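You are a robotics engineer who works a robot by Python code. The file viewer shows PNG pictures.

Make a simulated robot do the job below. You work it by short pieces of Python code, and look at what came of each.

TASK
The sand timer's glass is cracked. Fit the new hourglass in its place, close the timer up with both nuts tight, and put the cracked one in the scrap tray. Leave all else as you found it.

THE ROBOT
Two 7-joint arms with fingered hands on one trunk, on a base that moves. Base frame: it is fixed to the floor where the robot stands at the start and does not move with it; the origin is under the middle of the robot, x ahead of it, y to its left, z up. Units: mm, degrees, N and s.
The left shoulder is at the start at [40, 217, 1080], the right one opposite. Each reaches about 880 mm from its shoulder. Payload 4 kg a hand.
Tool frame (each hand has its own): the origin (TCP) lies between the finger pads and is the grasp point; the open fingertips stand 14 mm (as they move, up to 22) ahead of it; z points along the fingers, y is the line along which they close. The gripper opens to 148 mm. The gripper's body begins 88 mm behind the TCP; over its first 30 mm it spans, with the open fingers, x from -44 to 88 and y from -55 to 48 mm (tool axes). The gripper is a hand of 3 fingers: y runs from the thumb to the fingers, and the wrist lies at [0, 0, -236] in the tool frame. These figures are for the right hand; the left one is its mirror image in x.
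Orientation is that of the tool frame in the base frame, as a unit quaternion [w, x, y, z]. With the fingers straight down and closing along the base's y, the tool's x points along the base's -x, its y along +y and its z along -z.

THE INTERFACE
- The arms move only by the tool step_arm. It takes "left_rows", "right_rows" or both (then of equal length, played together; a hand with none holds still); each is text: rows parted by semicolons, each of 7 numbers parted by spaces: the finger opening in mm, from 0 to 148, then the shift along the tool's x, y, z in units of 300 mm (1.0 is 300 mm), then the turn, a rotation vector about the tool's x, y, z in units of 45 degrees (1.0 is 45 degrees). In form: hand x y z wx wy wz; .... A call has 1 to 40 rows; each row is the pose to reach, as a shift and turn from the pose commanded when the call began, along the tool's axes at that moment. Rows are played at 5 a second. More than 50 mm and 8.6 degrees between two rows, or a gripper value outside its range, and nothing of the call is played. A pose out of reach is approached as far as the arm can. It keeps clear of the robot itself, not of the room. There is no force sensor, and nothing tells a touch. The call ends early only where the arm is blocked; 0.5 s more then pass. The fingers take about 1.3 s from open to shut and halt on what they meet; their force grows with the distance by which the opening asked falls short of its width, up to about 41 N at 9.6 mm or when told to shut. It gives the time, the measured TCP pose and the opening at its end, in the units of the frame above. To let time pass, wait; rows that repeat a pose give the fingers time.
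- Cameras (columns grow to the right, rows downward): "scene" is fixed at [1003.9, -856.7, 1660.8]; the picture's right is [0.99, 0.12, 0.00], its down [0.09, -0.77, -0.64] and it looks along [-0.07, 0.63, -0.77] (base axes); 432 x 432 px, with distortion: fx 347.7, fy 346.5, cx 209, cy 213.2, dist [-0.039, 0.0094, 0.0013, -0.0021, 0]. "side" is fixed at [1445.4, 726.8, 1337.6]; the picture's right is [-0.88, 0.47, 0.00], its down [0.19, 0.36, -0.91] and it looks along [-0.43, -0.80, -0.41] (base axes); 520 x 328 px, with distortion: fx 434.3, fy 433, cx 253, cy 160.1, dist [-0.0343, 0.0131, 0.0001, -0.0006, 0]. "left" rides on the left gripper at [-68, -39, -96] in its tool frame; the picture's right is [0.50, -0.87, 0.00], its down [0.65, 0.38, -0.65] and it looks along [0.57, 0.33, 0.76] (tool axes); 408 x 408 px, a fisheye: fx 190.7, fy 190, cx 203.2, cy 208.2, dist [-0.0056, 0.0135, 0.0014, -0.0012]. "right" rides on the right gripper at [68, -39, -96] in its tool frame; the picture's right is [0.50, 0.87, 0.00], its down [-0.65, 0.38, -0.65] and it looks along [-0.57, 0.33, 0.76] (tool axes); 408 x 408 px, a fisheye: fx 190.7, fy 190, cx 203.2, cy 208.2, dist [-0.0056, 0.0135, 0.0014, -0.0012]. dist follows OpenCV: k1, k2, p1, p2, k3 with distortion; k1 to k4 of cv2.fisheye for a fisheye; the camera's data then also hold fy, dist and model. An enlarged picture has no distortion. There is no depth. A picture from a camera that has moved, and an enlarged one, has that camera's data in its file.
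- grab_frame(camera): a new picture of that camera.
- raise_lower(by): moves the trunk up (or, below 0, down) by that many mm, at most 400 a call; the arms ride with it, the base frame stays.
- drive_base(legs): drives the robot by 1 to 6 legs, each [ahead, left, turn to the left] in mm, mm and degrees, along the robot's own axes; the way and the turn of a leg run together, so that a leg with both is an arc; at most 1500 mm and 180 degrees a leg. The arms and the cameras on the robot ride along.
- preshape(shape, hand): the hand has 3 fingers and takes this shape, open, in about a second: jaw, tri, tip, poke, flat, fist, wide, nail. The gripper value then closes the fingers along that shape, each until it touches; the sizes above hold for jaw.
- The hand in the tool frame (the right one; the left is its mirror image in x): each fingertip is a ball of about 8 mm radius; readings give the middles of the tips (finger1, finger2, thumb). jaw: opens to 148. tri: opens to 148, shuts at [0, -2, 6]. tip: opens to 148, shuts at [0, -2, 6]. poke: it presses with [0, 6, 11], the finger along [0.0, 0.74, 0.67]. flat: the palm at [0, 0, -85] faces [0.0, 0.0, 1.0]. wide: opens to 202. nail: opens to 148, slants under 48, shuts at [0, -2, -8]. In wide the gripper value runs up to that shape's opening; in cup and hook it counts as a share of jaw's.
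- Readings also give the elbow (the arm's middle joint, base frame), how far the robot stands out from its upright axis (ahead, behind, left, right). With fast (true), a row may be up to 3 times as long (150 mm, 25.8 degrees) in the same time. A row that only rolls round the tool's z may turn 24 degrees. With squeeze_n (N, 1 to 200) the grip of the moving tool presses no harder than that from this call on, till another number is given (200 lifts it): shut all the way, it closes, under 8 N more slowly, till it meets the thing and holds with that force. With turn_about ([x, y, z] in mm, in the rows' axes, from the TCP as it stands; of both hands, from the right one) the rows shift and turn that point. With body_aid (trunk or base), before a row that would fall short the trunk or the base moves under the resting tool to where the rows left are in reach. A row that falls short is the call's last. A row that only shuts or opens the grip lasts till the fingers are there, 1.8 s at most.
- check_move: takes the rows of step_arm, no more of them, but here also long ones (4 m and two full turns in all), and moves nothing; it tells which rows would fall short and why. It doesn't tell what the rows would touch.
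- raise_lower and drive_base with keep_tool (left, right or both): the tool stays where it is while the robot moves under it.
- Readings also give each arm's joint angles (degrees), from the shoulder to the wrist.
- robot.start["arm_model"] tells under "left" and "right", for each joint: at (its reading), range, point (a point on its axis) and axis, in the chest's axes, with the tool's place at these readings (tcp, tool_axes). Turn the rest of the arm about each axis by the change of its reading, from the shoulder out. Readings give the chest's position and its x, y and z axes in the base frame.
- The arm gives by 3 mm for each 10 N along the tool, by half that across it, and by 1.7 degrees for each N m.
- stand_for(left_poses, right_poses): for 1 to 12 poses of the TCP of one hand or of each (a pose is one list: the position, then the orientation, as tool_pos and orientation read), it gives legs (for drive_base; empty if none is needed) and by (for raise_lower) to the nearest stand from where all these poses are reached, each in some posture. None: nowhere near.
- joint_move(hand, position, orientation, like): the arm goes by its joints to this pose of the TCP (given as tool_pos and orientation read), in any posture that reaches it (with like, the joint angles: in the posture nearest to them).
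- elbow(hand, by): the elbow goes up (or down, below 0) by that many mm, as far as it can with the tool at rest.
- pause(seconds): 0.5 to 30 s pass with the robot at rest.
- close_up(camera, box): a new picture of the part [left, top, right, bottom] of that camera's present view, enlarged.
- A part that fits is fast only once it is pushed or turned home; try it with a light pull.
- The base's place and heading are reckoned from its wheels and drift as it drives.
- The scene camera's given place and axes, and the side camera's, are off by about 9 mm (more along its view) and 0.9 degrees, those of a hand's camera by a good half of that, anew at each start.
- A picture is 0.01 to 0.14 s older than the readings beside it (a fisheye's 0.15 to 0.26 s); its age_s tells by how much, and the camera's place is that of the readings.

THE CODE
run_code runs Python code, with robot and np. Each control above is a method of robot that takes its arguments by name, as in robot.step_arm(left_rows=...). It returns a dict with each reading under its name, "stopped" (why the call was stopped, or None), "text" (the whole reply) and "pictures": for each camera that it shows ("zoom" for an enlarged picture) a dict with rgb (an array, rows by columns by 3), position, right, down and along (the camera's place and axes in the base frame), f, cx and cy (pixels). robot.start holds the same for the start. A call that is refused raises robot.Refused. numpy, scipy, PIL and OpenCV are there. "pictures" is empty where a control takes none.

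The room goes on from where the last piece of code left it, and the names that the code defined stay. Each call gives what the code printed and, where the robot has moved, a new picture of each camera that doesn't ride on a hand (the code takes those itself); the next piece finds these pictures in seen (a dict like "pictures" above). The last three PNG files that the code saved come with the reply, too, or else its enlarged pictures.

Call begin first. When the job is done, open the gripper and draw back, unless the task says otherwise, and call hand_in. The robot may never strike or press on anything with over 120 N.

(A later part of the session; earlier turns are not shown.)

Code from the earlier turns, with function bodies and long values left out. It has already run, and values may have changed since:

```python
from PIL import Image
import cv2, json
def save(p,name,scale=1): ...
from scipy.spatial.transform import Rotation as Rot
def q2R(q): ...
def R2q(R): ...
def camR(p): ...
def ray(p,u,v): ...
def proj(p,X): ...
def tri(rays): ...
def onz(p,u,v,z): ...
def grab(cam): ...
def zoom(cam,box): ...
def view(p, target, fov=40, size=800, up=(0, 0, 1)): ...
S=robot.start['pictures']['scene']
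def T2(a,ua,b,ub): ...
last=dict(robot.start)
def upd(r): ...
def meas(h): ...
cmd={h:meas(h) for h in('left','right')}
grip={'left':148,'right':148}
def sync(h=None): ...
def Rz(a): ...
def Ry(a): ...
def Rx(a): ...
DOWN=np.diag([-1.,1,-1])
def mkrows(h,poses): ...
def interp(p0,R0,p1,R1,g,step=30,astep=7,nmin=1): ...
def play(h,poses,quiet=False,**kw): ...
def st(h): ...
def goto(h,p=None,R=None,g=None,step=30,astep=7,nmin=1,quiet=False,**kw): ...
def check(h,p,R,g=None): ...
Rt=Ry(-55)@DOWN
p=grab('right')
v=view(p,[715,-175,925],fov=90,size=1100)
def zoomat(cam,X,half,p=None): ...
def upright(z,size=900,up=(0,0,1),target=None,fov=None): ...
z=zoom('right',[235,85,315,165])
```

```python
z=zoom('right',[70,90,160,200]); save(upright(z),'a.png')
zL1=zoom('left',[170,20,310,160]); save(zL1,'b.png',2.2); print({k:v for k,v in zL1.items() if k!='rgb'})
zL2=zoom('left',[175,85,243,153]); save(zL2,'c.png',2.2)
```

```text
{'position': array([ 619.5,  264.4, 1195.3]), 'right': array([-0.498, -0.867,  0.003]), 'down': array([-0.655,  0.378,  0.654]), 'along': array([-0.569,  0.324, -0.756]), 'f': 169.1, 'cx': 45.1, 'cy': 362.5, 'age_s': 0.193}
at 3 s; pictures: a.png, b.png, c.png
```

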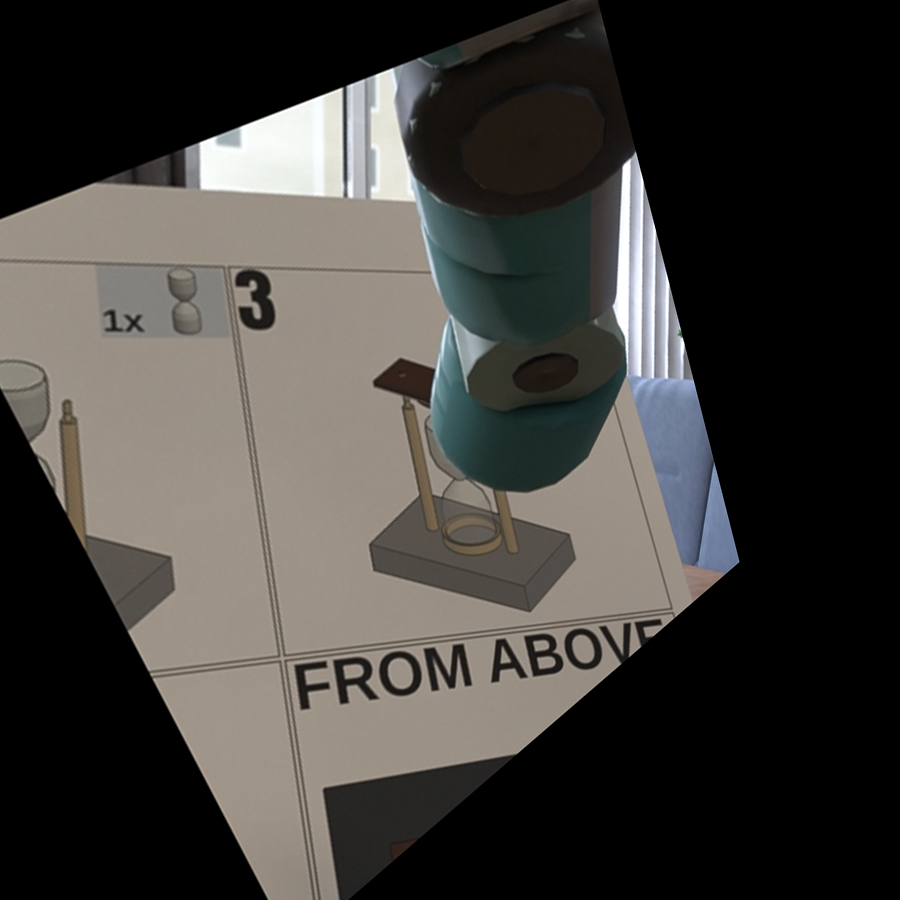

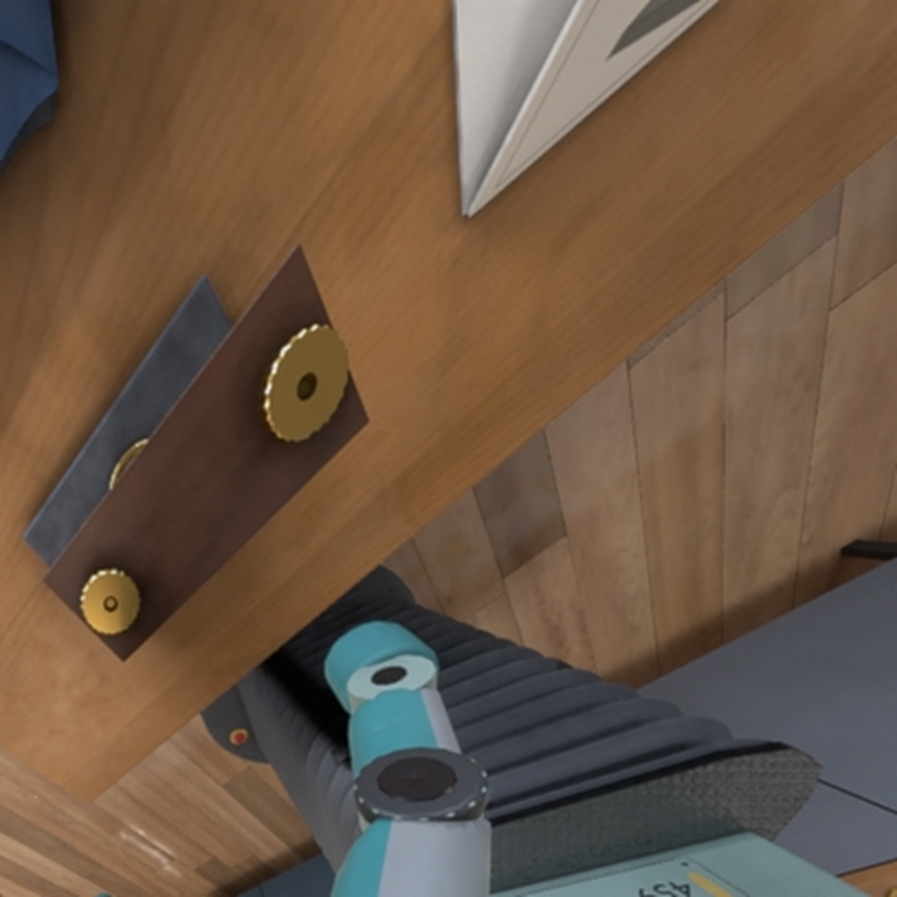

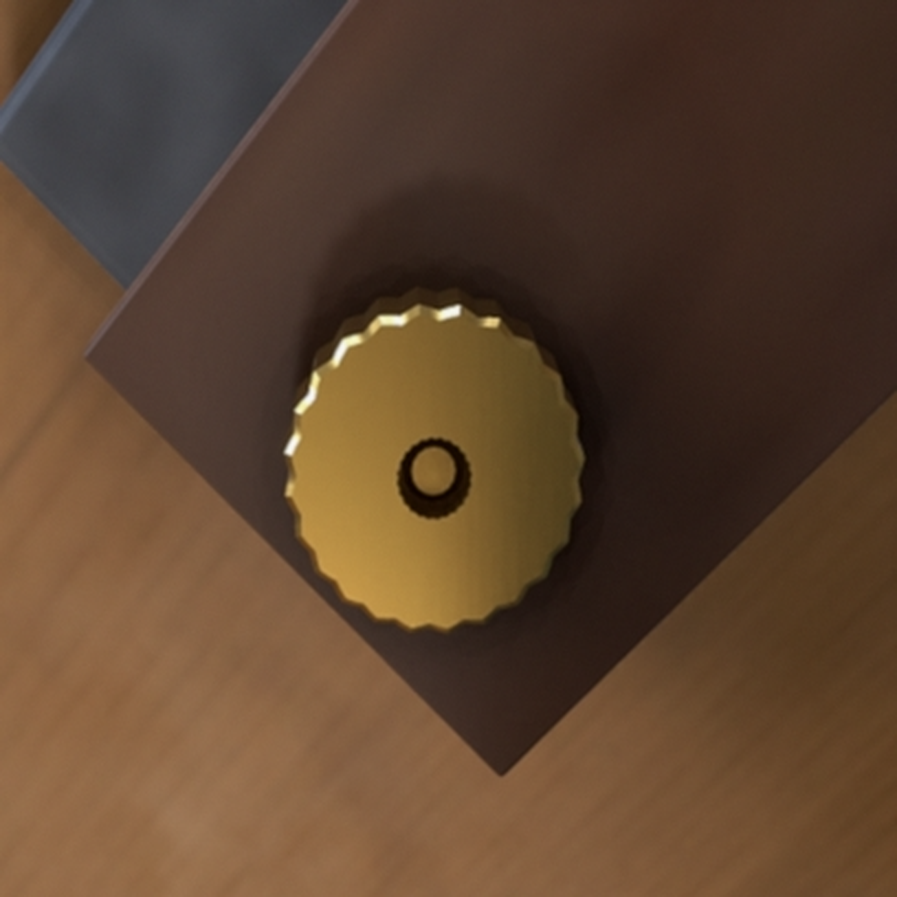

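```python
z=zoom('scene',[0,90,130,320]); save(z,'a.png',2)
for uv in [(83,240),(80,270),(60,298),(20,309)]: print(onz(S,*uv,60),onz(S,*uv,150))
for uv in [(20,104),(47,170),(72,220)]: print(ray(S,*uv))
for name,pos,R in [('down',[1141,112,930],DOWN),('45',[1141,112,930],Rz(0)@Ry(-45)@DOWN),('horiz',[1141,112,930],Rz(0)@Ry(-90)@DOWN)]:
    for h in ('left','right'):
        r=robot.stand_for(**{h+'_poses':[list(map(float,pos))+list(map(float,R2q(R)))]})
        print(name,h,r if not isinstance(r,dict) else r['text'])
r=robot.stand_for(right_poses=[[860,-520,900]+list(map(float,R2q(DOWN)))]); print(r if not isinstance(r,dict) else r['text'])
```

```text
[167.138 180.613  60.   ] [214.183 122.293 150.   ]
[218.384  -8.68   60.   ] [262.547 -56.358 150.   ]
[ 174.695 -175.94    60.   ] [ 221.315 -214.214  150.   ]
[   0.822 -256.677   60.   ] [  57.217 -290.411  150.   ]
(array([1003.9, -856.7, 1660.8]), array([-0.548,  0.686, -0.478]))
(array([1003.9, -856.7, 1660.8]), array([-0.496,  0.607, -0.621]))
(array([1003.9, -856.7, 1660.8]), array([-0.433,  0.532, -0.728]))
down left legs: None
by: None
down right legs: None
by: None
45 left legs: [[300.0, -75.0, 0.0], [0.0, 0.0, -60.0]]
by: -100.0
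45 right legs: [[300.0, -75.0, 0.0], [0.0, 0.0, 90.0]]
by: -100.0
horiz left legs: [[300.0, -150.0, 0.0], [0.0, 0.0, -15.0]]
by: -100.0
horiz right legs: [[225.0, 0.0, 0.0], [0.0, 0.0, 60.0]]
by: -100.0
legs: [[300.0, -300.0, 0.0]]
by: 100.0
at 3 s; pictures: scene, side, a.png
```

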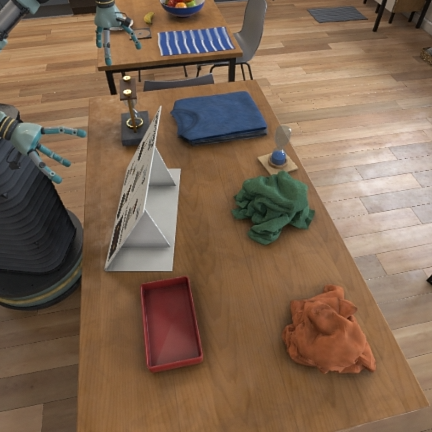

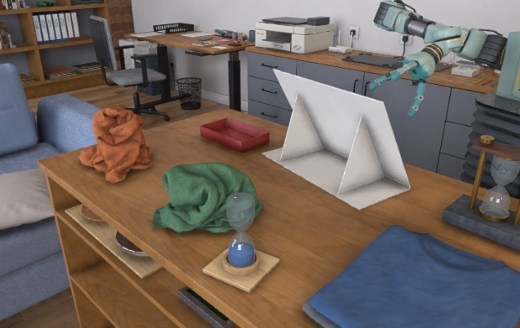

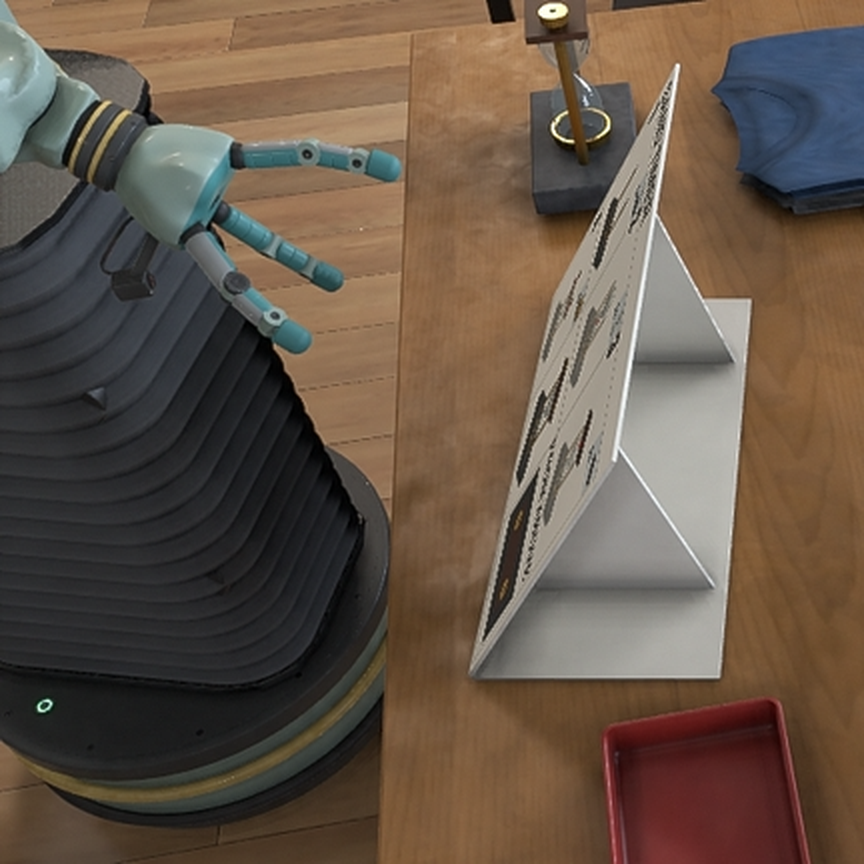

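```python
goto('right',[420,-300,1000],Ry(-20)@DOWN)
goto('right',[400,-400,780],Ry(-25)@DOWN)
robot.pause(seconds=0.5)
p=grab('right'); pU=p
save(view(p,[700,-200,500],fov=130,size=1000),'a.png')
save(p,'b.png',2)
```

```text
right t 5.3 pos [ 421.6 -300.6 1002.6] err [ 1.6 -0.6  2.6] aerr [ 0.133 -0.036 -0.093] grip 148.0 J [124.8, 65.0, -100.2, 128.9, -117.5, 107.3, 119.1]
right t 8.3 pos [ 400.3 -398.2  781. ] err [0.3 1.8 1. ] aerr [ 0.112 -0.07   0.025] grip 148.0 J [93.9, 85.5, -113.2, 132.0, -143.9, 70.4, 126.9]
at 9 s; pictures: scene, side, a.png, b.png
```

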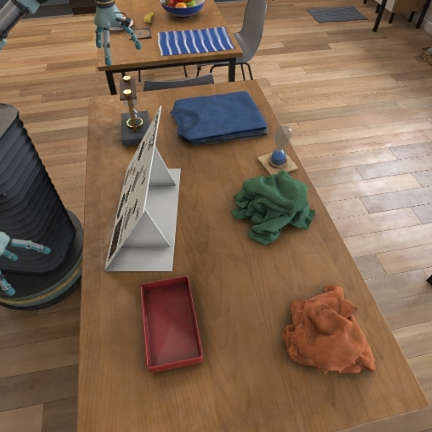

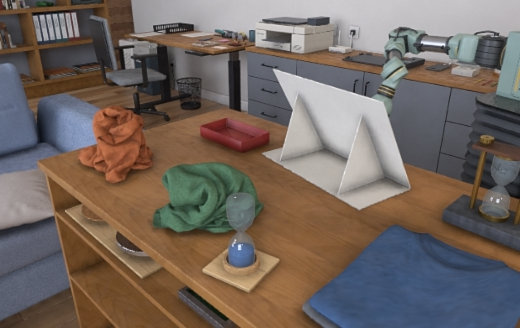

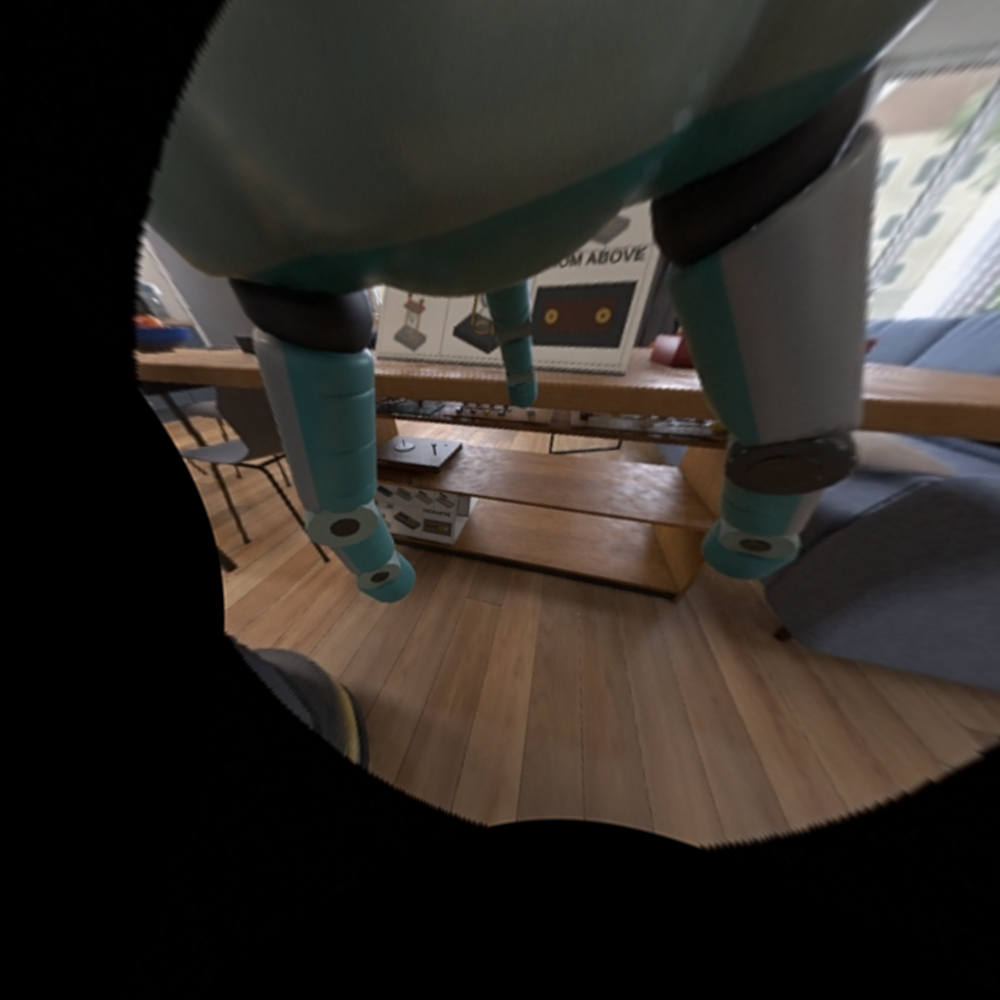

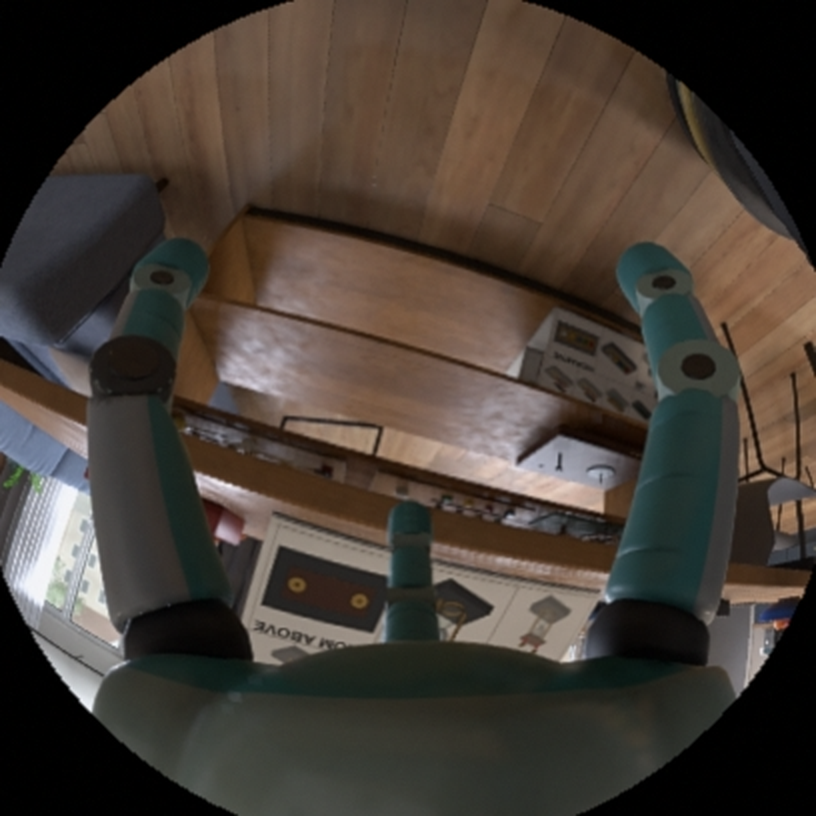

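```python
for uv in [(248,208),(400,235),(550,290),(630,325),(165,180),(40,175)]:
    X=onz(pU,uv[0]/2,uv[1]/2,0); print(uv,X,'n.p',X[:2]@[0.95,0.311])
goto('right',[400,-350,1000],Ry(-20)@DOWN)
Rv=Rz(55)@Ry(-45)@DOWN
check('right',[460,40,1010],Rv)
```

```text
(248, 208) [1079.842 -758.688    0.   ] n.p 789.8980445312534
(400, 235) [ 934.587 -328.177    0.   ] n.p 785.7949654140781
(550, 290) [823.059 103.519   0.   ] n.p 814.1007657716897
(630, 325) [739.212 382.447   0.   ] n.p 821.1925702266734
(165, 180) [ 1093.469 -1060.172    -0.   ] n.p 709.0822807755737
(40, 175) [ 1263.064 -1707.835     0.   ] n.p 668.7746367408031
right t 11.0 pos [ 400.1 -349.8  999.8] err [ 0.1  0.2 -0.2] aerr [ 0.02   0.077 -0.113] grip 148.0 J [124.4, 74.4, -98.2, 129.9, -120.2, 112.2, 108.7]
every row is in reach
right fingertips at the last pose, as now bent (base frame): [[400.0, 25.0, 957.0], [457.0, 108.0, 1057.0], [529.0, -4.0, 1007.0]]
at 11 s; pictures: scene, side
```

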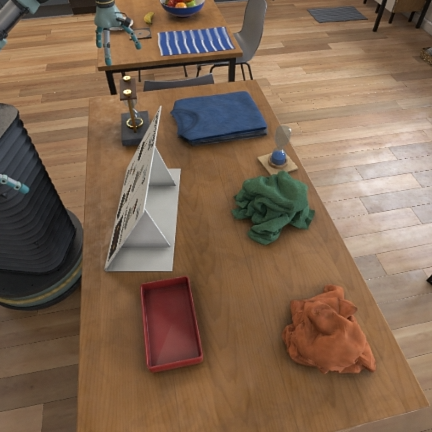

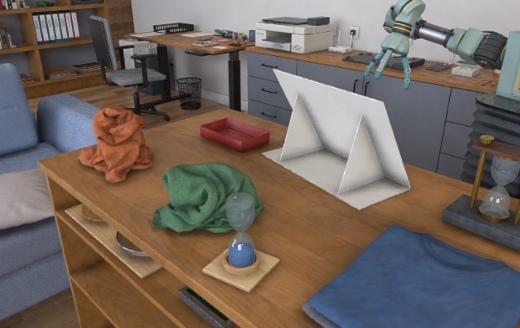

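```python
nrm=np.array([0.95,0.311])
def SF(h,poses):
    r=robot.stand_for(**{h+'_poses':[list(map(float,p))+list(map(float,R2q(R))) for p,R in poses]})
    return r.get('legs'),r.get('by')
for tilt in (0,10,20,30):
    for h in('left','right'):
        R=Rz(18)@Ry(-tilt)@DOWN
        l,b=SF(h,[([1141,112,935],R),([1141,112,965],R)])
        print(tilt,h,l,b,None if not l else nrm@l[0][:2])
for x in (800,900,1000,1050,1100):
    l,b=SF('left',[([x,112,935],DOWN)]); print(x,l,b,None if not l else nrm@l[0][:2])
```

```text
0 left None None None
0 right None None None
10 left None None None
10 right None None None
20 left [[300.0, -75.0, 0.0], [0.0, 0.0, -60.0]] -100.0 261.675
20 right [[300.0, -75.0, 0.0], [0.0, 0.0, 90.0]] -100.0 261.675
30 left [[300.0, -75.0, 0.0], [0.0, 0.0, -60.0]] -100.0 261.675
30 right [[300.0, -75.0, 0.0], [0.0, 0.0, 90.0]] -100.0 261.675
800 [[300.0, -75.0, 0.0]] -100.0 261.675
900 [[300.0, -150.0, 0.0], [0.0, 0.0, -30.0]] -100.0 238.35
1000 [[300.0, -75.0, 0.0], [0.0, 0.0, -60.0]] -100.0 261.675
1050 [[300.0, -75.0, 0.0], [0.0, 0.0, -60.0]] -100.0 261.675
1100 None None None
at 11 s; pictures: scene, side
```

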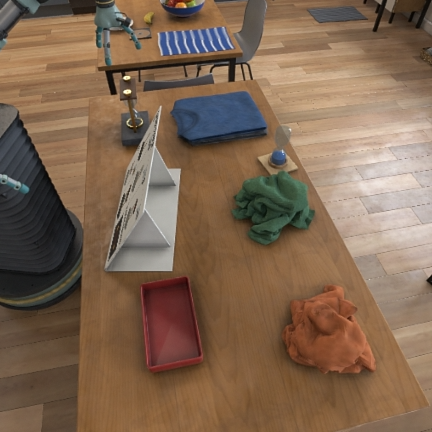

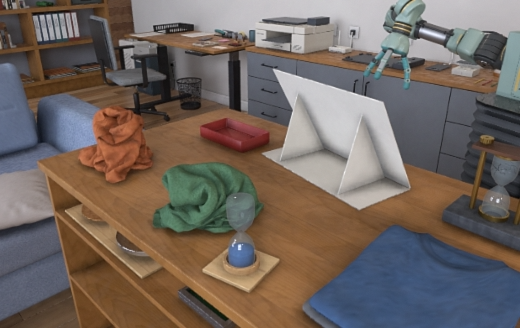

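```python
from PIL import ImageDraw
def overlay(p,name,scale=1,pts=(),lines=(),col=(255,0,0),rad=3):
    im=Image.fromarray(p['rgb']).resize((int(p['rgb'].shape[1]*scale),int(p['rgb'].shape[0]*scale)),Image.LANCZOS); d=ImageDraw.Draw(im)
    cols=[(255,0,0),(0,255,0),(0,200,255),(255,255,0),(255,0,255),(255,128,0)]
    f=lambda X:(proj(p,X)+0.5)*scale-0.5
    for i,L in enumerate(lines):
        d.line([tuple(x) for x in f(L)],fill=cols[i%6],width=1)
    for i,X in enumerate(pts):
        u,v=f(X)[0]; d.line([u-rad,v,u+rad,v],fill=col); d.line([u,v-rad,u,v+rad],fill=col)
    im.save(name)
def circ(c,r,n=60,R=np.eye(3)):
    a=np.linspace(0,2*np.pi,n); return np.array(c)+np.stack([r*np.cos(a),r*np.sin(a),0*a],1)@R.T
def rect(c,a,b,ang=0,R=None):
    P=np.array([[a,b,0],[-a,b,0],[-a,-b,0],[a,-b,0],[a,b,0]],float)
    P=np.concatenate([np.linspace(P[i],P[i+1],10) for i in range(4)])
    return np.array(c)+P@(Rz(ang) if R is None else R).T
goto('right',[400,-300,960],Ry(15)@DOWN)
robot.pause(seconds=0.5)
pA=grab('right')
v=view(pA,[50,0,650],fov=110,size=1000); overlay(v,'a.png',1,lines=[rect([0,0,793],150,150),rect([0,0,793],200,200)]); vA=v
goto('right',[400,-20,960],Ry(15)@DOWN)
robot.pause(seconds=0.5)
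pB=grab('right')
v=view(pB,[50,0,650],fov=110,size=1000); overlay(v,'b.png',1,lines=[rect([0,0,793],150,150),rect([0,0,793],200,200)]); vB=v
```

```text
right t 12.7 pos [ 398.8 -299.1  962.6] err [-1.2  0.9  2.6] aerr [ 0.311 -0.053 -0.272] grip 148.0 J [117.3, 54.1, -107.1, 106.7, -105.2, 124.0, 98.3]
right t 16.5 pos [400.1 -18.9 959.5] err [ 0.1  1.1 -0.5] aerr [-0.015 -0.068 -0.114] grip 148.0 J [106.0, 16.3, -92.0, 97.9, -97.1, 113.2, 134.7]
at 17 s; pictures: scene, side, a.png, b.png
```

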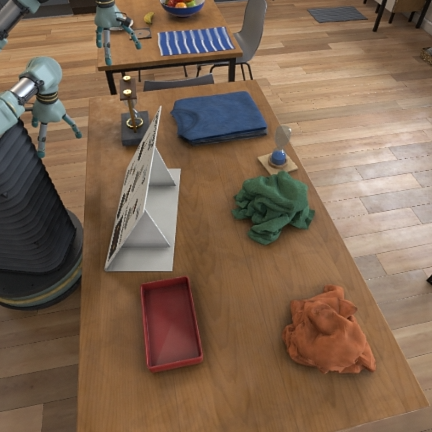

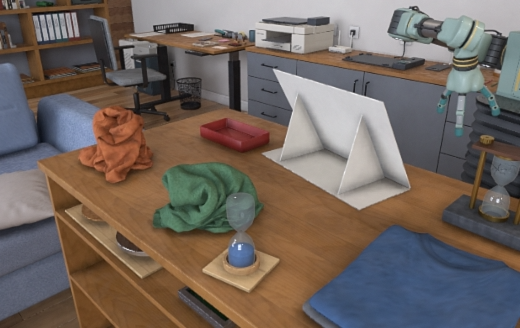

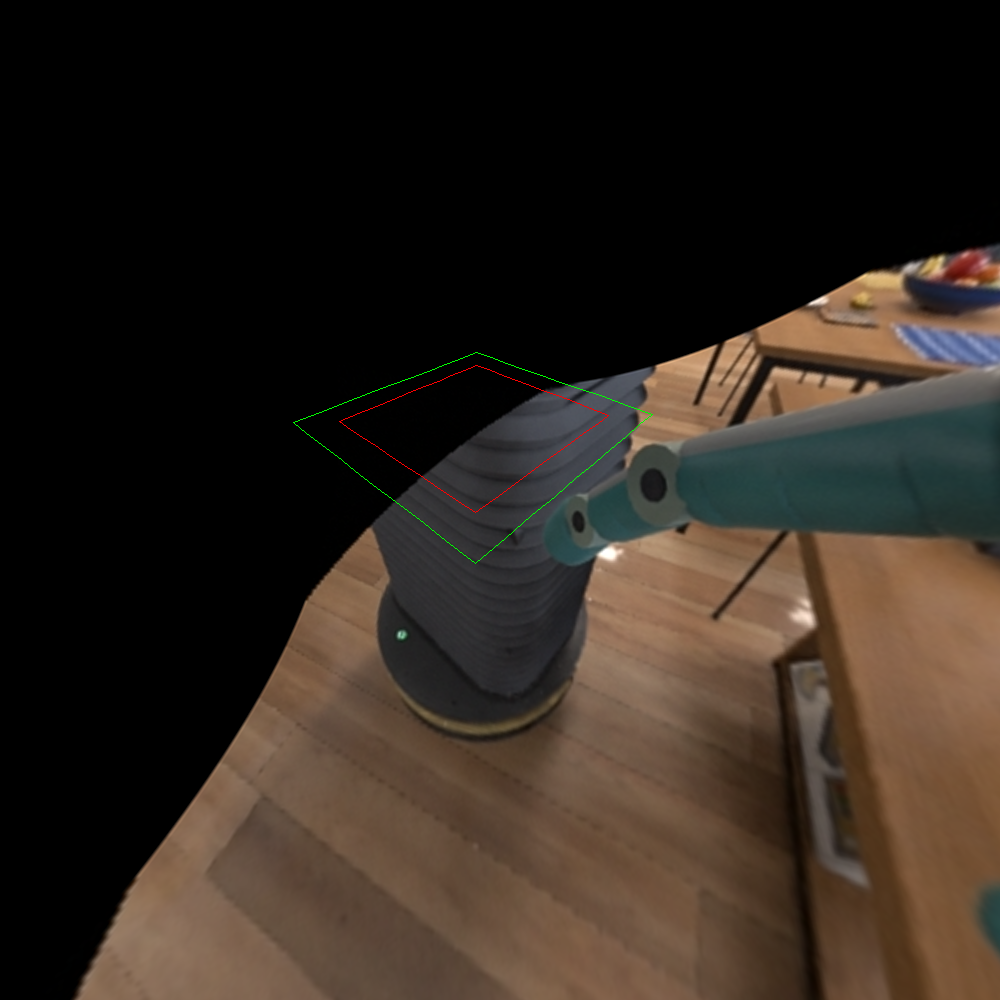

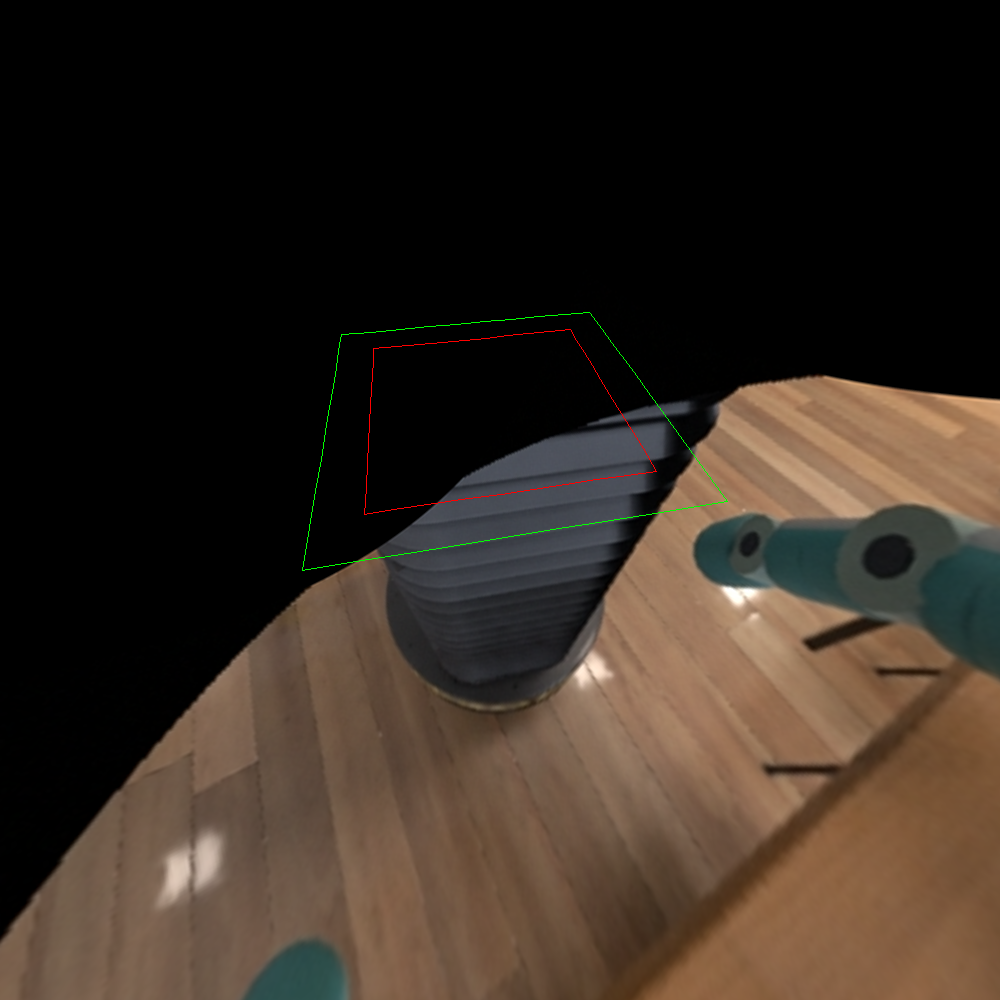

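```python
def supp(p,uv):
    o,d=ray(p,*uv); n=np.array([d[1],-d[0]]); n/=np.linalg.norm(n); s=n@o[:2]
    if s<0: n,s=-n,-s
    t=-(o[:2]@d[:2])/(d[:2]@d[:2])
    return round(np.degrees(np.arctan2(n[1],n[0]))),round(s),round(o[2]+t*d[2])
for p,uvs in [(vA,[(647,395),(638,425),(630,450),(592,565),(375,530),(390,575)]),(vB,[(716,420),(695,455),(660,505),(620,570),(383,552),(420,625)]),(S,[(20,119),(47,170),(70,218)])]:
    print([supp(p,uv) for uv in uvs])
pl=grab('left'); save(pl,'a.png',2)
z=zoom('side',[440,60,520,200]); save(z,'b.png',2)
```

```text
[(18, 236, 879), (18, 236, 838), (18, 236, 799), (19, 230, 536), (-110, 196, 633), (-110, 198, 506)]
[(41, 234, 883), (41, 235, 844), (42, 232, 763), (42, 232, 604), (-66, 200, 605), (-65, 206, 281)]
[(40, 227, 897), (39, 235, 632), (39, 233, 301)]
at 17 s; pictures: a.png, b.png
```

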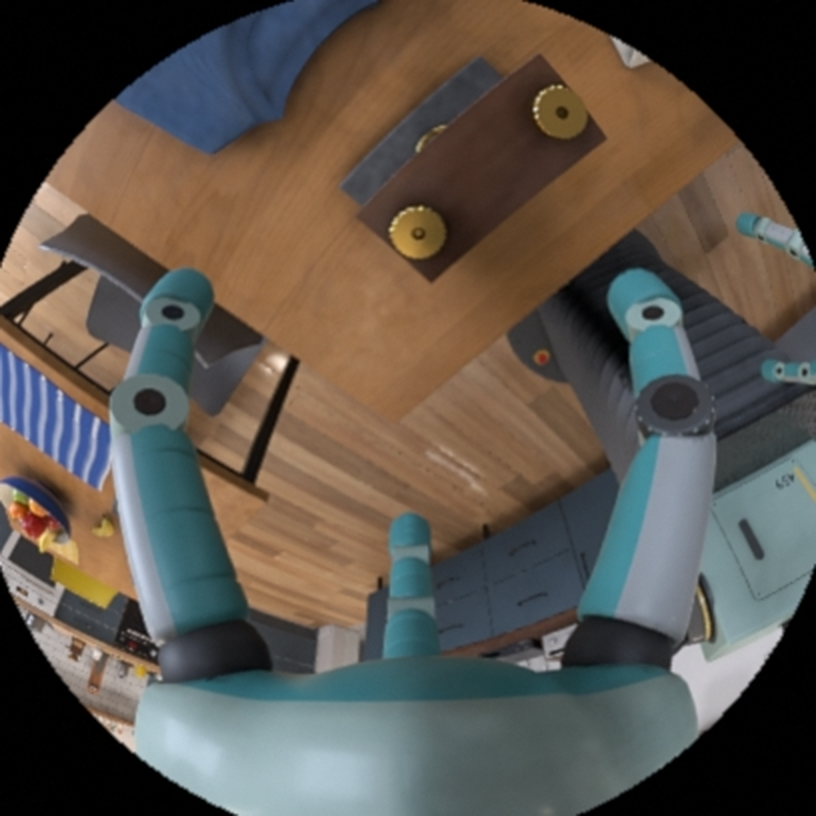

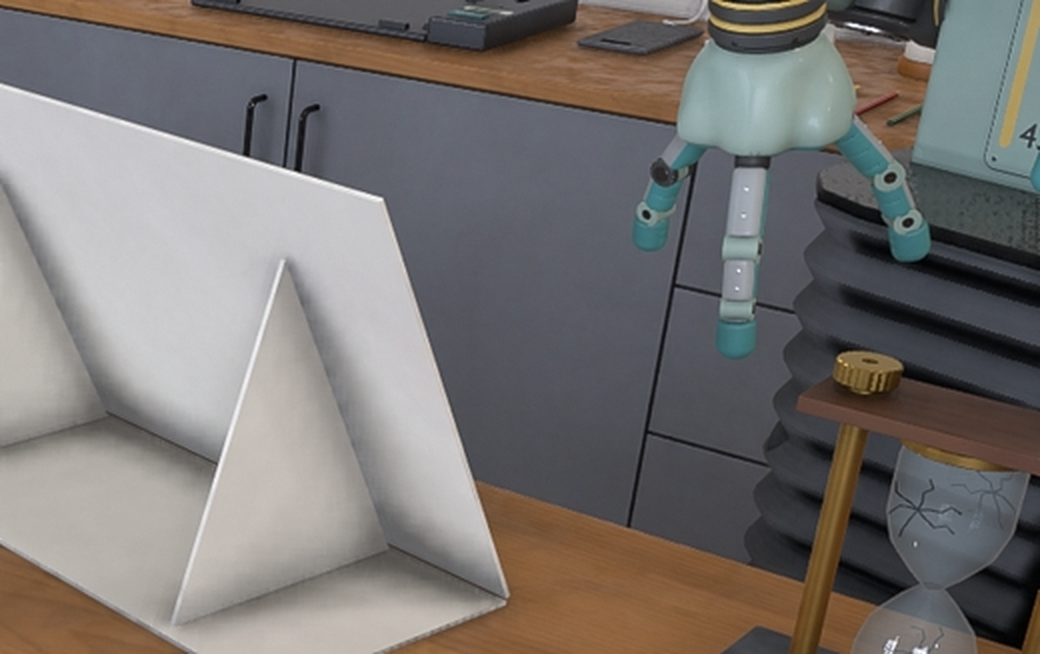

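```python
goto('right',[420,-250,1100],DOWN)
def shot(h,targets,half=34):
    upd(robot.pause(seconds=0.5))
    p=grab(h); P,R=meas(h)
    zs_=[]
    for X in targets:
        u,v=proj(p,X)[0]
        u=np.clip(u,half,408-half); v=np.clip(v,half,408-half)
        zs_.append(zoom(h,[u-half,v-half,u+half,v+half]))
    return dict(h=h,full=p,z=zs_,P=P,R=R,cmd=cmd[h])
nA=np.array([597,196,1005.]); nB=np.array([572,281,1005.]); TC=(nA+nB)/2
CAM={'left':np.array([-68,-39,-96.]),'right':np.array([68,-39,-96.])}
def viewpose(h,X,R,dist,lean=12):
    # TCP such that X lies in the free part of the picture, dist from the camera
    s=np.sign(CAM[h][0]); inward=np.array([-s*0.866,0.5,0])
    d=np.array([0,0,1.])*np.cos(np.radians(lean))+inward*np.sin(np.radians(lean))
    return np.array(X)-R@(CAM[h]+dist*d)
calL=[]
for yaw,dist,lean in [(0,165,12),(60,160,20),(120,165,10)]:
    R=Rz(yaw)@DOWN
    goto('left',viewpose('left',TC,R,dist,lean)+[0,0,5],R)
    calL.append(shot('left',[nA,nB]))
def sheet(ims,name,cols=3,s=1):
    ims=[i['rgb'] if isinstance(i,dict) else np.array(i) for i in ims]
    h=max(i.shape[0] for i in ims); w=max(i.shape[1] for i in ims); rows=(len(ims)+cols-1)//cols
    A=np.zeros((rows*h,cols*w,3),np.uint8)
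    for k,i in enumerate(ims): A[k//cols*h:k//cols*h+i.shape[0],k%cols*w:k%cols*w+i.shape[1]]=i
    im=Image.fromarray(A); im.resize((int(im.width*s),int(im.height*s)),Image.LANCZOS).save(name)
sheet(sum([[c['full']]+c['z'] for c in calL],[]),'a.png')
```

```text
right t 20.0 pos [ 420.2 -251.5 1099.4] err [ 0.2 -1.5 -0.6] aerr [-0.115  0.229  0.   ] grip 148.0 J [131.9, 46.2, -101.4, 102.1, -104.1, 129.0, 100.3]
left t 21.5 pos [ 545.4  261.9 1075.5] err [-0.809  1.553  0.106] aerr [0.    0.115 0.115] grip 147.7 J [127.9, 33.4, -115.6, 73.3, -99.9, 118.7, -95.7]
left t 24.5 pos [ 562.6  225.3 1064.6] err [-1.516 -1.171  0.249] aerr [ 0.157 -0.042 -0.098] grip 147.7 J [123.6, 29.3, -111.2, 70.5, -102.3, 119.0, -33.1]
left t 27.4 pos [ 582.7  187.1 1075.7] err [-2.025 -1.662 -0.793] aerr [-0.141  0.214 -0.257] grip 147.7 J [121.4, 21.9, -108.5, 60.3, -104.8, 123.4, 22.9]
at 28 s; pictures: scene, side, a.png
```

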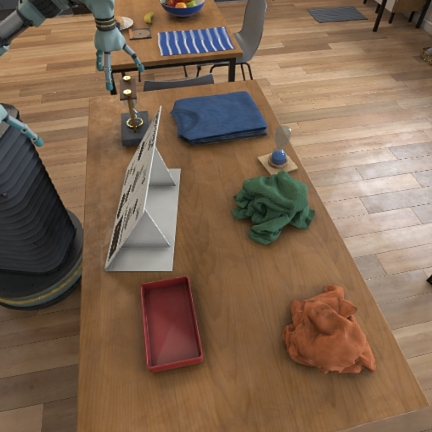

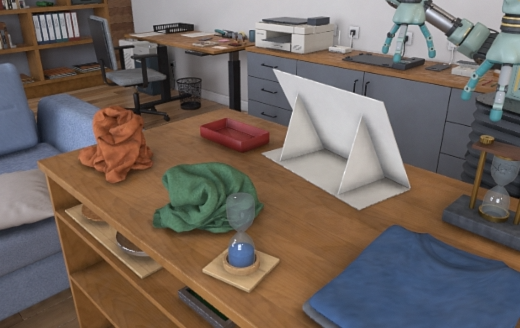

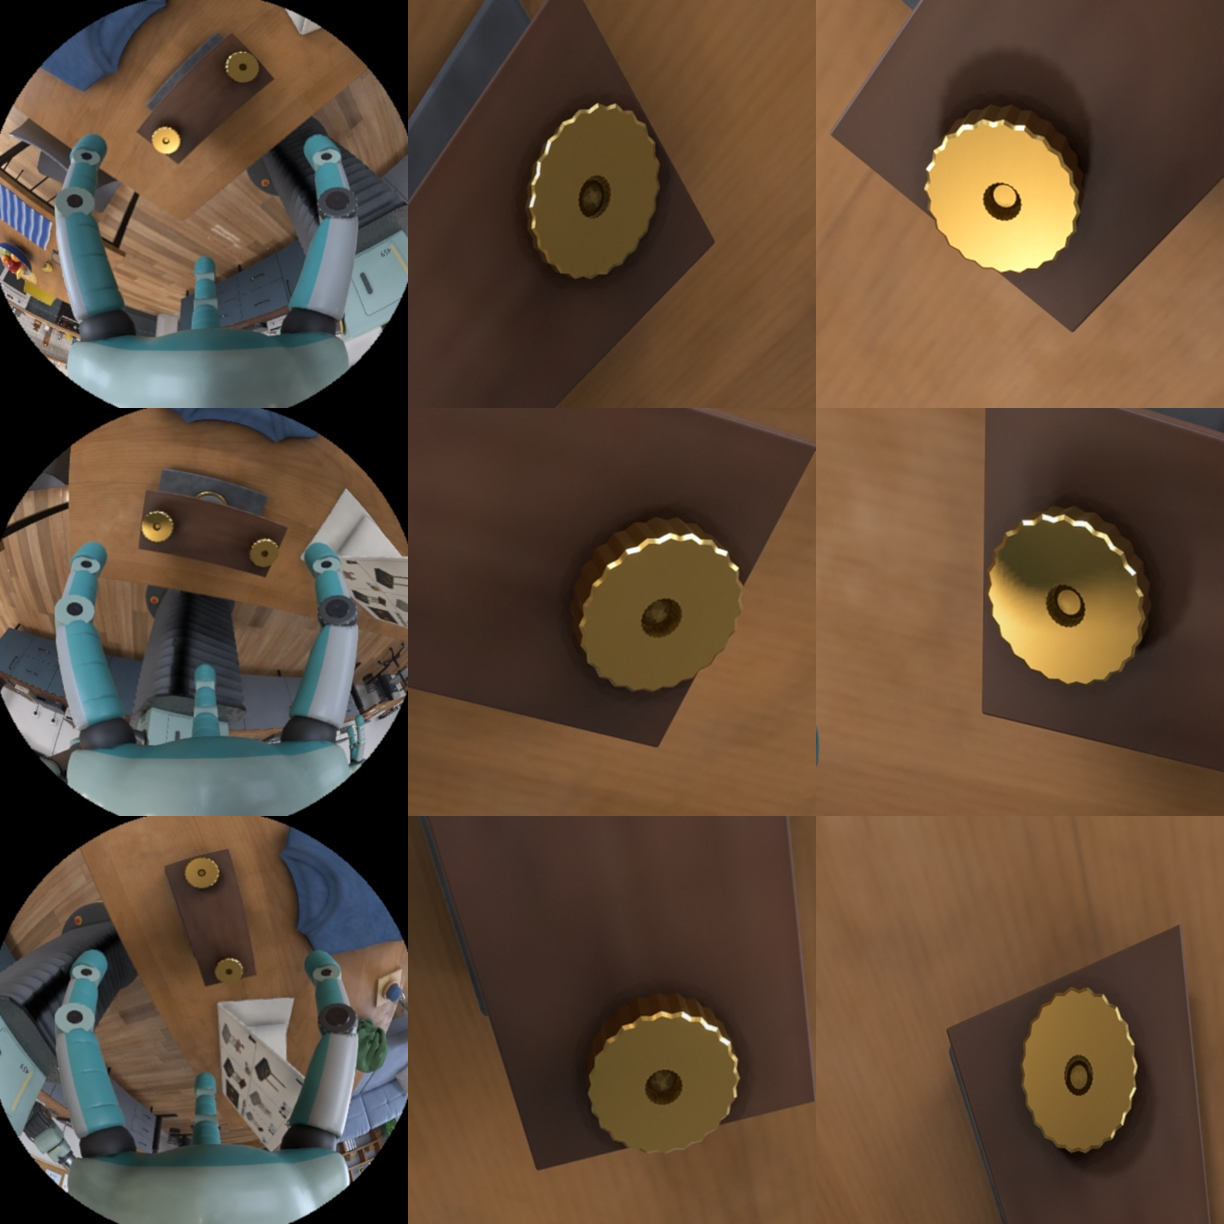

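```python
for R,dist,lean in [(Rz(180)@DOWN,165,18),(Rz(240)@DOWN,165,18),(Ry(-25)@Rz(200)@DOWN,190,15),(Rx(25)@Rz(120)@DOWN,200,10),(Rx(-25)@Rz(60)@DOWN,200,10),(Rz(0)@DOWN,230,25)]:
    P=viewpose('left',TC,R,dist,lean)+[0,0,5]
    tips=np.array([[71,41,6],[-71,41,6],[0,-82,6]])@R.T+P
    print('lowest tip',tips[:,2].min(),P)
    assert tips[:,2].min()>1035
    r=goto('left',P,R)
    if r['stopped']: break
    calL.append(shot('left',[nA,nB]))
sheet(sum([[c['full']]+c['z'] for c in calL[3:]],[]),'a.png',cols=6,s=0.7)
for c in calL:
    p=c['full']; print(c['R'].T@(p['position']-c['P']), c['cmd'][1].T@(p['position']-c['cmd'][0]), c['R'].T@p['along'], c['z'][0]['position']-p['position'])
```

```text
lowest tip 1064.9243251887003 [ 608.345  224.994 1070.924]
left t 30.2 pos [ 608.2  222.4 1072.2] err [-0.145 -2.594  1.276] aerr [0. 0. 0.] grip 147.7 J [119.0, 21.6, -108.4, 51.2, -109.6, 126.5, 73.0]
lowest tip 1064.9243251887003 [ 608.119  252.397 1070.924]
left t 33.0 pos [ 606.3  251.6 1071.6] err [-1.819 -0.797  0.676] aerr [ 0.141  0.214 -0.155] grip 147.7 J [117.2, 24.5, -103.2, 50.8, -118.0, 131.4, 127.7]
lowest tip 1073.7934020125356 [ 573.621  233.649 1101.501]
left t 35.5 pos [ 570.8  233.4 1100.7] err [-2.821 -0.249 -0.801] aerr [-0.023 -0.221  0.058] grip 147.7 J [120.1, 41.4, -91.7, 93.9, -122.5, 111.2, 126.3]
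lowest tip 1042.9629746462683 [ 584.725  156.262 1083.05 ]
left t 39.4 pos [ 584.6  154.6 1082.7] err [-0.125 -1.662 -0.35 ] aerr [-0.105  0.147  0.077] grip 147.7 J [125.7, 2.9, -126.0, 52.7, -110.7, 131.8, 17.2]
lowest tip 1070.7233016651805 [ 546.801  261.206 1110.811]
left t 42.8 pos [ 547.3  261.3 1113. ] err [0.499 0.094 2.189] aerr [-0.142 -0.139 -0.115] grip 147.7 J [123.4, 41.6, -104.6, 64.9, -88.2, 118.9, -42.6]
lowest tip 1116.4507910184295 [ 600.677  228.899 1122.451]
left t 46.5 pos [ 599.9  227.6 1122.6] err [-0.777 -1.299  0.149] aerr [ 0.115  0.    -0.229] grip 147.7 J [126.4, 17.2, -121.2, 43.3, -99.8, 129.3, -116.0]
[-69.031 -39.438 -95.138] [-68.691 -37.747 -96.806] [0.565 0.33  0.756] [0. 0. 0.]
[-68.472 -39.878 -95.743] [-66.786 -39.018 -96.549] [0.566 0.329 0.756] [0. 0. 0.]
[-67.128 -39.794 -96.76 ] [-66.447 -37.987 -95.807] [0.566 0.329 0.756] [0. 0. 0.]
[-67.7 -38.5 -95.9] [-67.845 -35.906 -97.176] [0.566 0.327 0.757] [0. 0. 0.]
[-67.405 -37.854 -96.004] [-69.058 -39.017 -96.476] [0.567 0.326 0.757] [0. 0. 0.]
[-66.369 -39.32  -96.475] [-69.919 -40.401 -96.662] [0.564 0.326 0.758] [0. 0. 0.]
[-67.372 -39.514 -95.608] [-66.072 -38.348 -96.064] [0.566 0.328 0.756] [0. 0. 0.]
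[-67.338 -38.116 -94.313] [-66.79  -38.918 -96.557] [0.568 0.329 0.755] [0. 0. 0.]
[-68.379 -39.472 -95.479] [-67.423 -41.099 -95.649] [0.567 0.325 0.757] [0. 0. 0.]
at 47 s; pictures: scene, side, a.png
```

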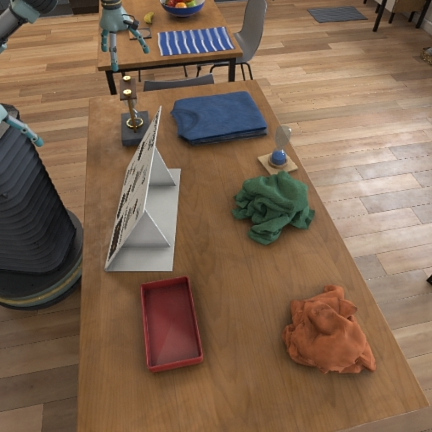

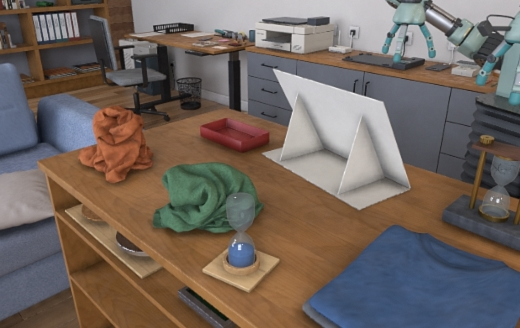

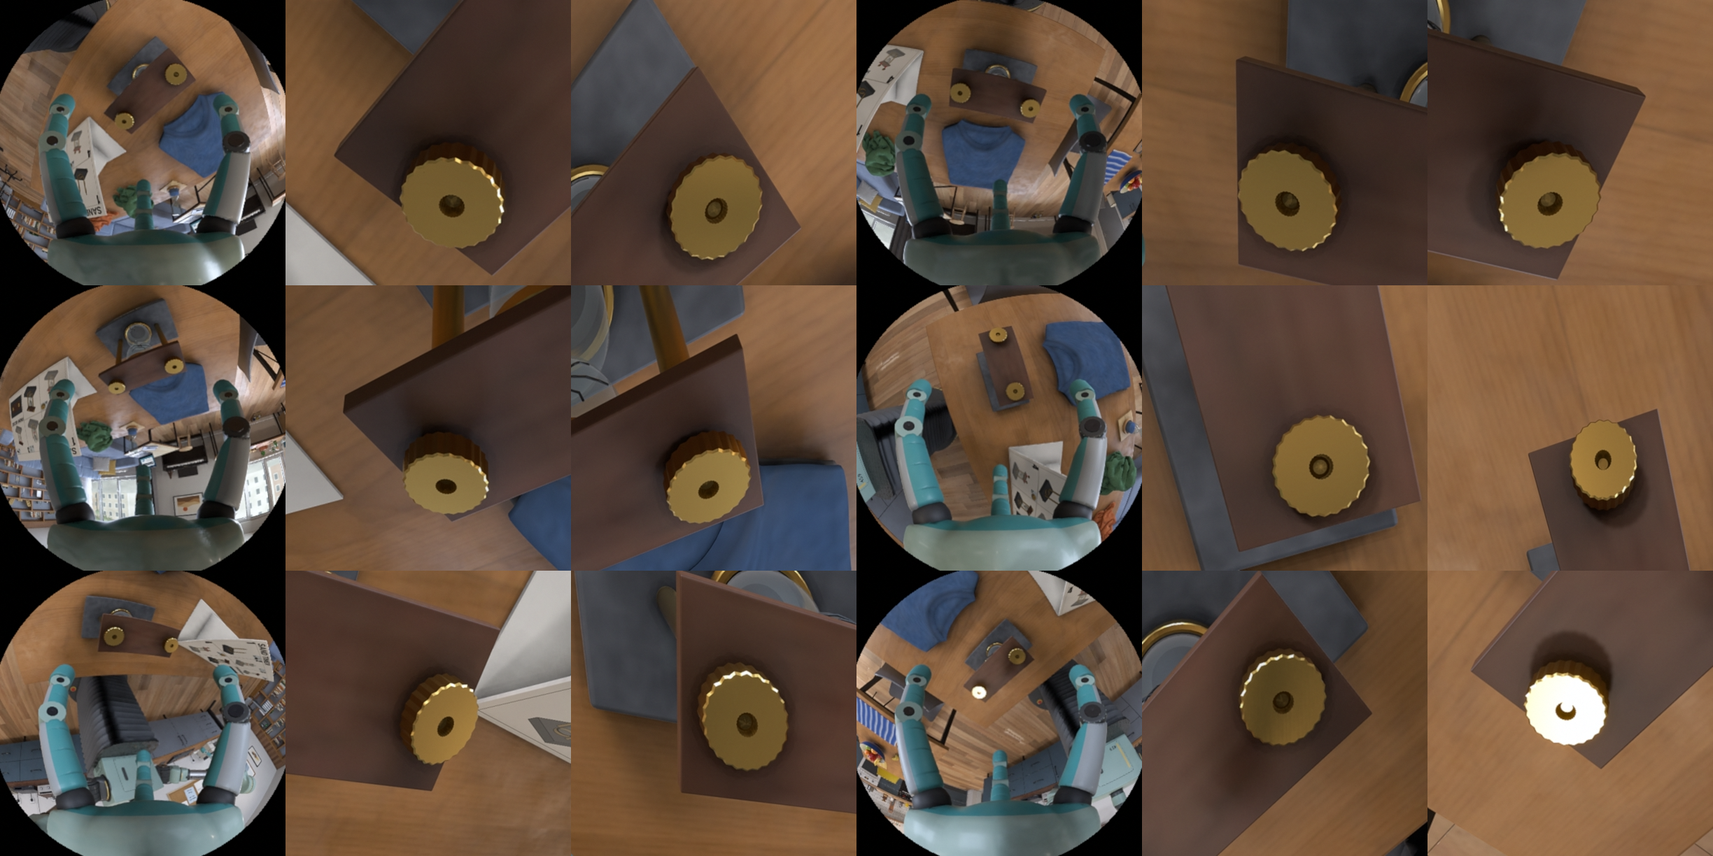

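```python
from scipy.optimize import least_squares, minimize
from scipy import ndimage as ndi
def ortho(p,c,half=20,res=0.1,R=np.eye(3)):
    n=int(2*half/res); a=(np.arange(n)-(n-1)/2)*res
    xx,yy=np.meshgrid(a,-a)
    X=np.array(c)+xx[...,None]*R[:,0]+yy[...,None]*R[:,1]
    m=proj(p,X.reshape(-1,3)).reshape(n,n,2).astype(np.float32)
    return cv2.remap(p['rgb'],m[...,0],m[...,1],cv2.INTER_CUBIC),X
def findhole(p,c,r=3.2,search=8,sign=1,dr=0.35,R=np.eye(3),rs=None):
    im,X=ortho(p,c,half=search+r+3,res=0.1,R=R)
    g=np.log(im[...,:2].astype(float).mean(2)+10); n=g.shape[0]
    best=None
    for rr in (rs if rs is not None else np.arange(r-0.4,r+0.41,0.1)):
        k=int((rr+1)/0.1); a=np.arange(-k,k+1)*0.1; d=np.hypot(*np.meshgrid(a,a))
        o=np.exp(-((d-rr-dr)/0.22)**2); i=np.exp(-((d-rr+dr)/0.22)**2); K=sign*(o/o.sum()-i/i.sum())
        s=cv2.filter2D(g,-1,K); m=int(search/0.1); c0=n//2
        sub=s[c0-m:c0+m,c0-m:c0+m]; j=np.unravel_index(sub.argmax(),sub.shape)
        if best is None or sub[j]>best[0]: best=(sub[j],rr,j[0]+c0-m,j[1]+c0-m)
    sc,rr,iy,ix=best; im=im.copy(); cv2.circle(im,(int(ix),int(iy)),int(round(rr/0.1)),(0,255,0),1)
    return X[iy,ix],rr,sc,im
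obs=[];ims=[]
for k,c in enumerate(calL):
    for j,X0 in enumerate([nA,nB]):
        X,rr,sc,im=findhole(c['z'][j],X0)
        uv=proj(c['z'][j],X)[0]; o,d=ray(c['z'][j],*uv); dc=camR(c['z'][j]).T@d
        obs.append((k,j,dc/np.linalg.norm(dc))); ims.append(im); print(k,j,X,round(rr,2),round(sc,2))
sheet(ims,'a.png',cols=6,s=0.8)
```

```text
0 0 [ 604.2  191.8 1005. ] 3.3 0.7
0 1 [ 578.3  283.8 1005. ] 3.3 1.13
1 0 [ 604.9  188.1 1005. ] 2.8 0.23
1 1 [ 579.8  279.9 1005. ] 3.3 0.88
2 0 [ 600.4  201.3 1005. ] 2.8 0.28
2 1 [ 568.7  287.6 1005. ] 3.4 0.18
3 0 [ 599.4  202.7 1005. ] 2.8 0.25
3 1 [ 569.1  278.8 1005. ] 2.8 0.18
4 0 [ 593.   191.7 1005. ] 2.8 0.28
4 1 [ 574.   273.3 1005. ] 3.1 0.32
5 0 [ 601.6  204.  1005. ] 2.8 0.25
5 1 [ 574.4  273.3 1005. ] 3.2 0.23
6 0 [ 592.8  189.2 1005. ] 2.8 0.13
6 1 [ 568.   283.7 1005. ] 2.8 0.23
7 0 [ 604.5  202.3 1005. ] 2.8 0.21
7 1 [ 578.1  278.4 1005. ] 3.3 0.61
8 0 [ 603.3  190.3 1005. ] 3.3 0.61
8 1 [ 577.   282.5 1005. ] 3.3 0.7
at 47 s; pictures: a.png
```

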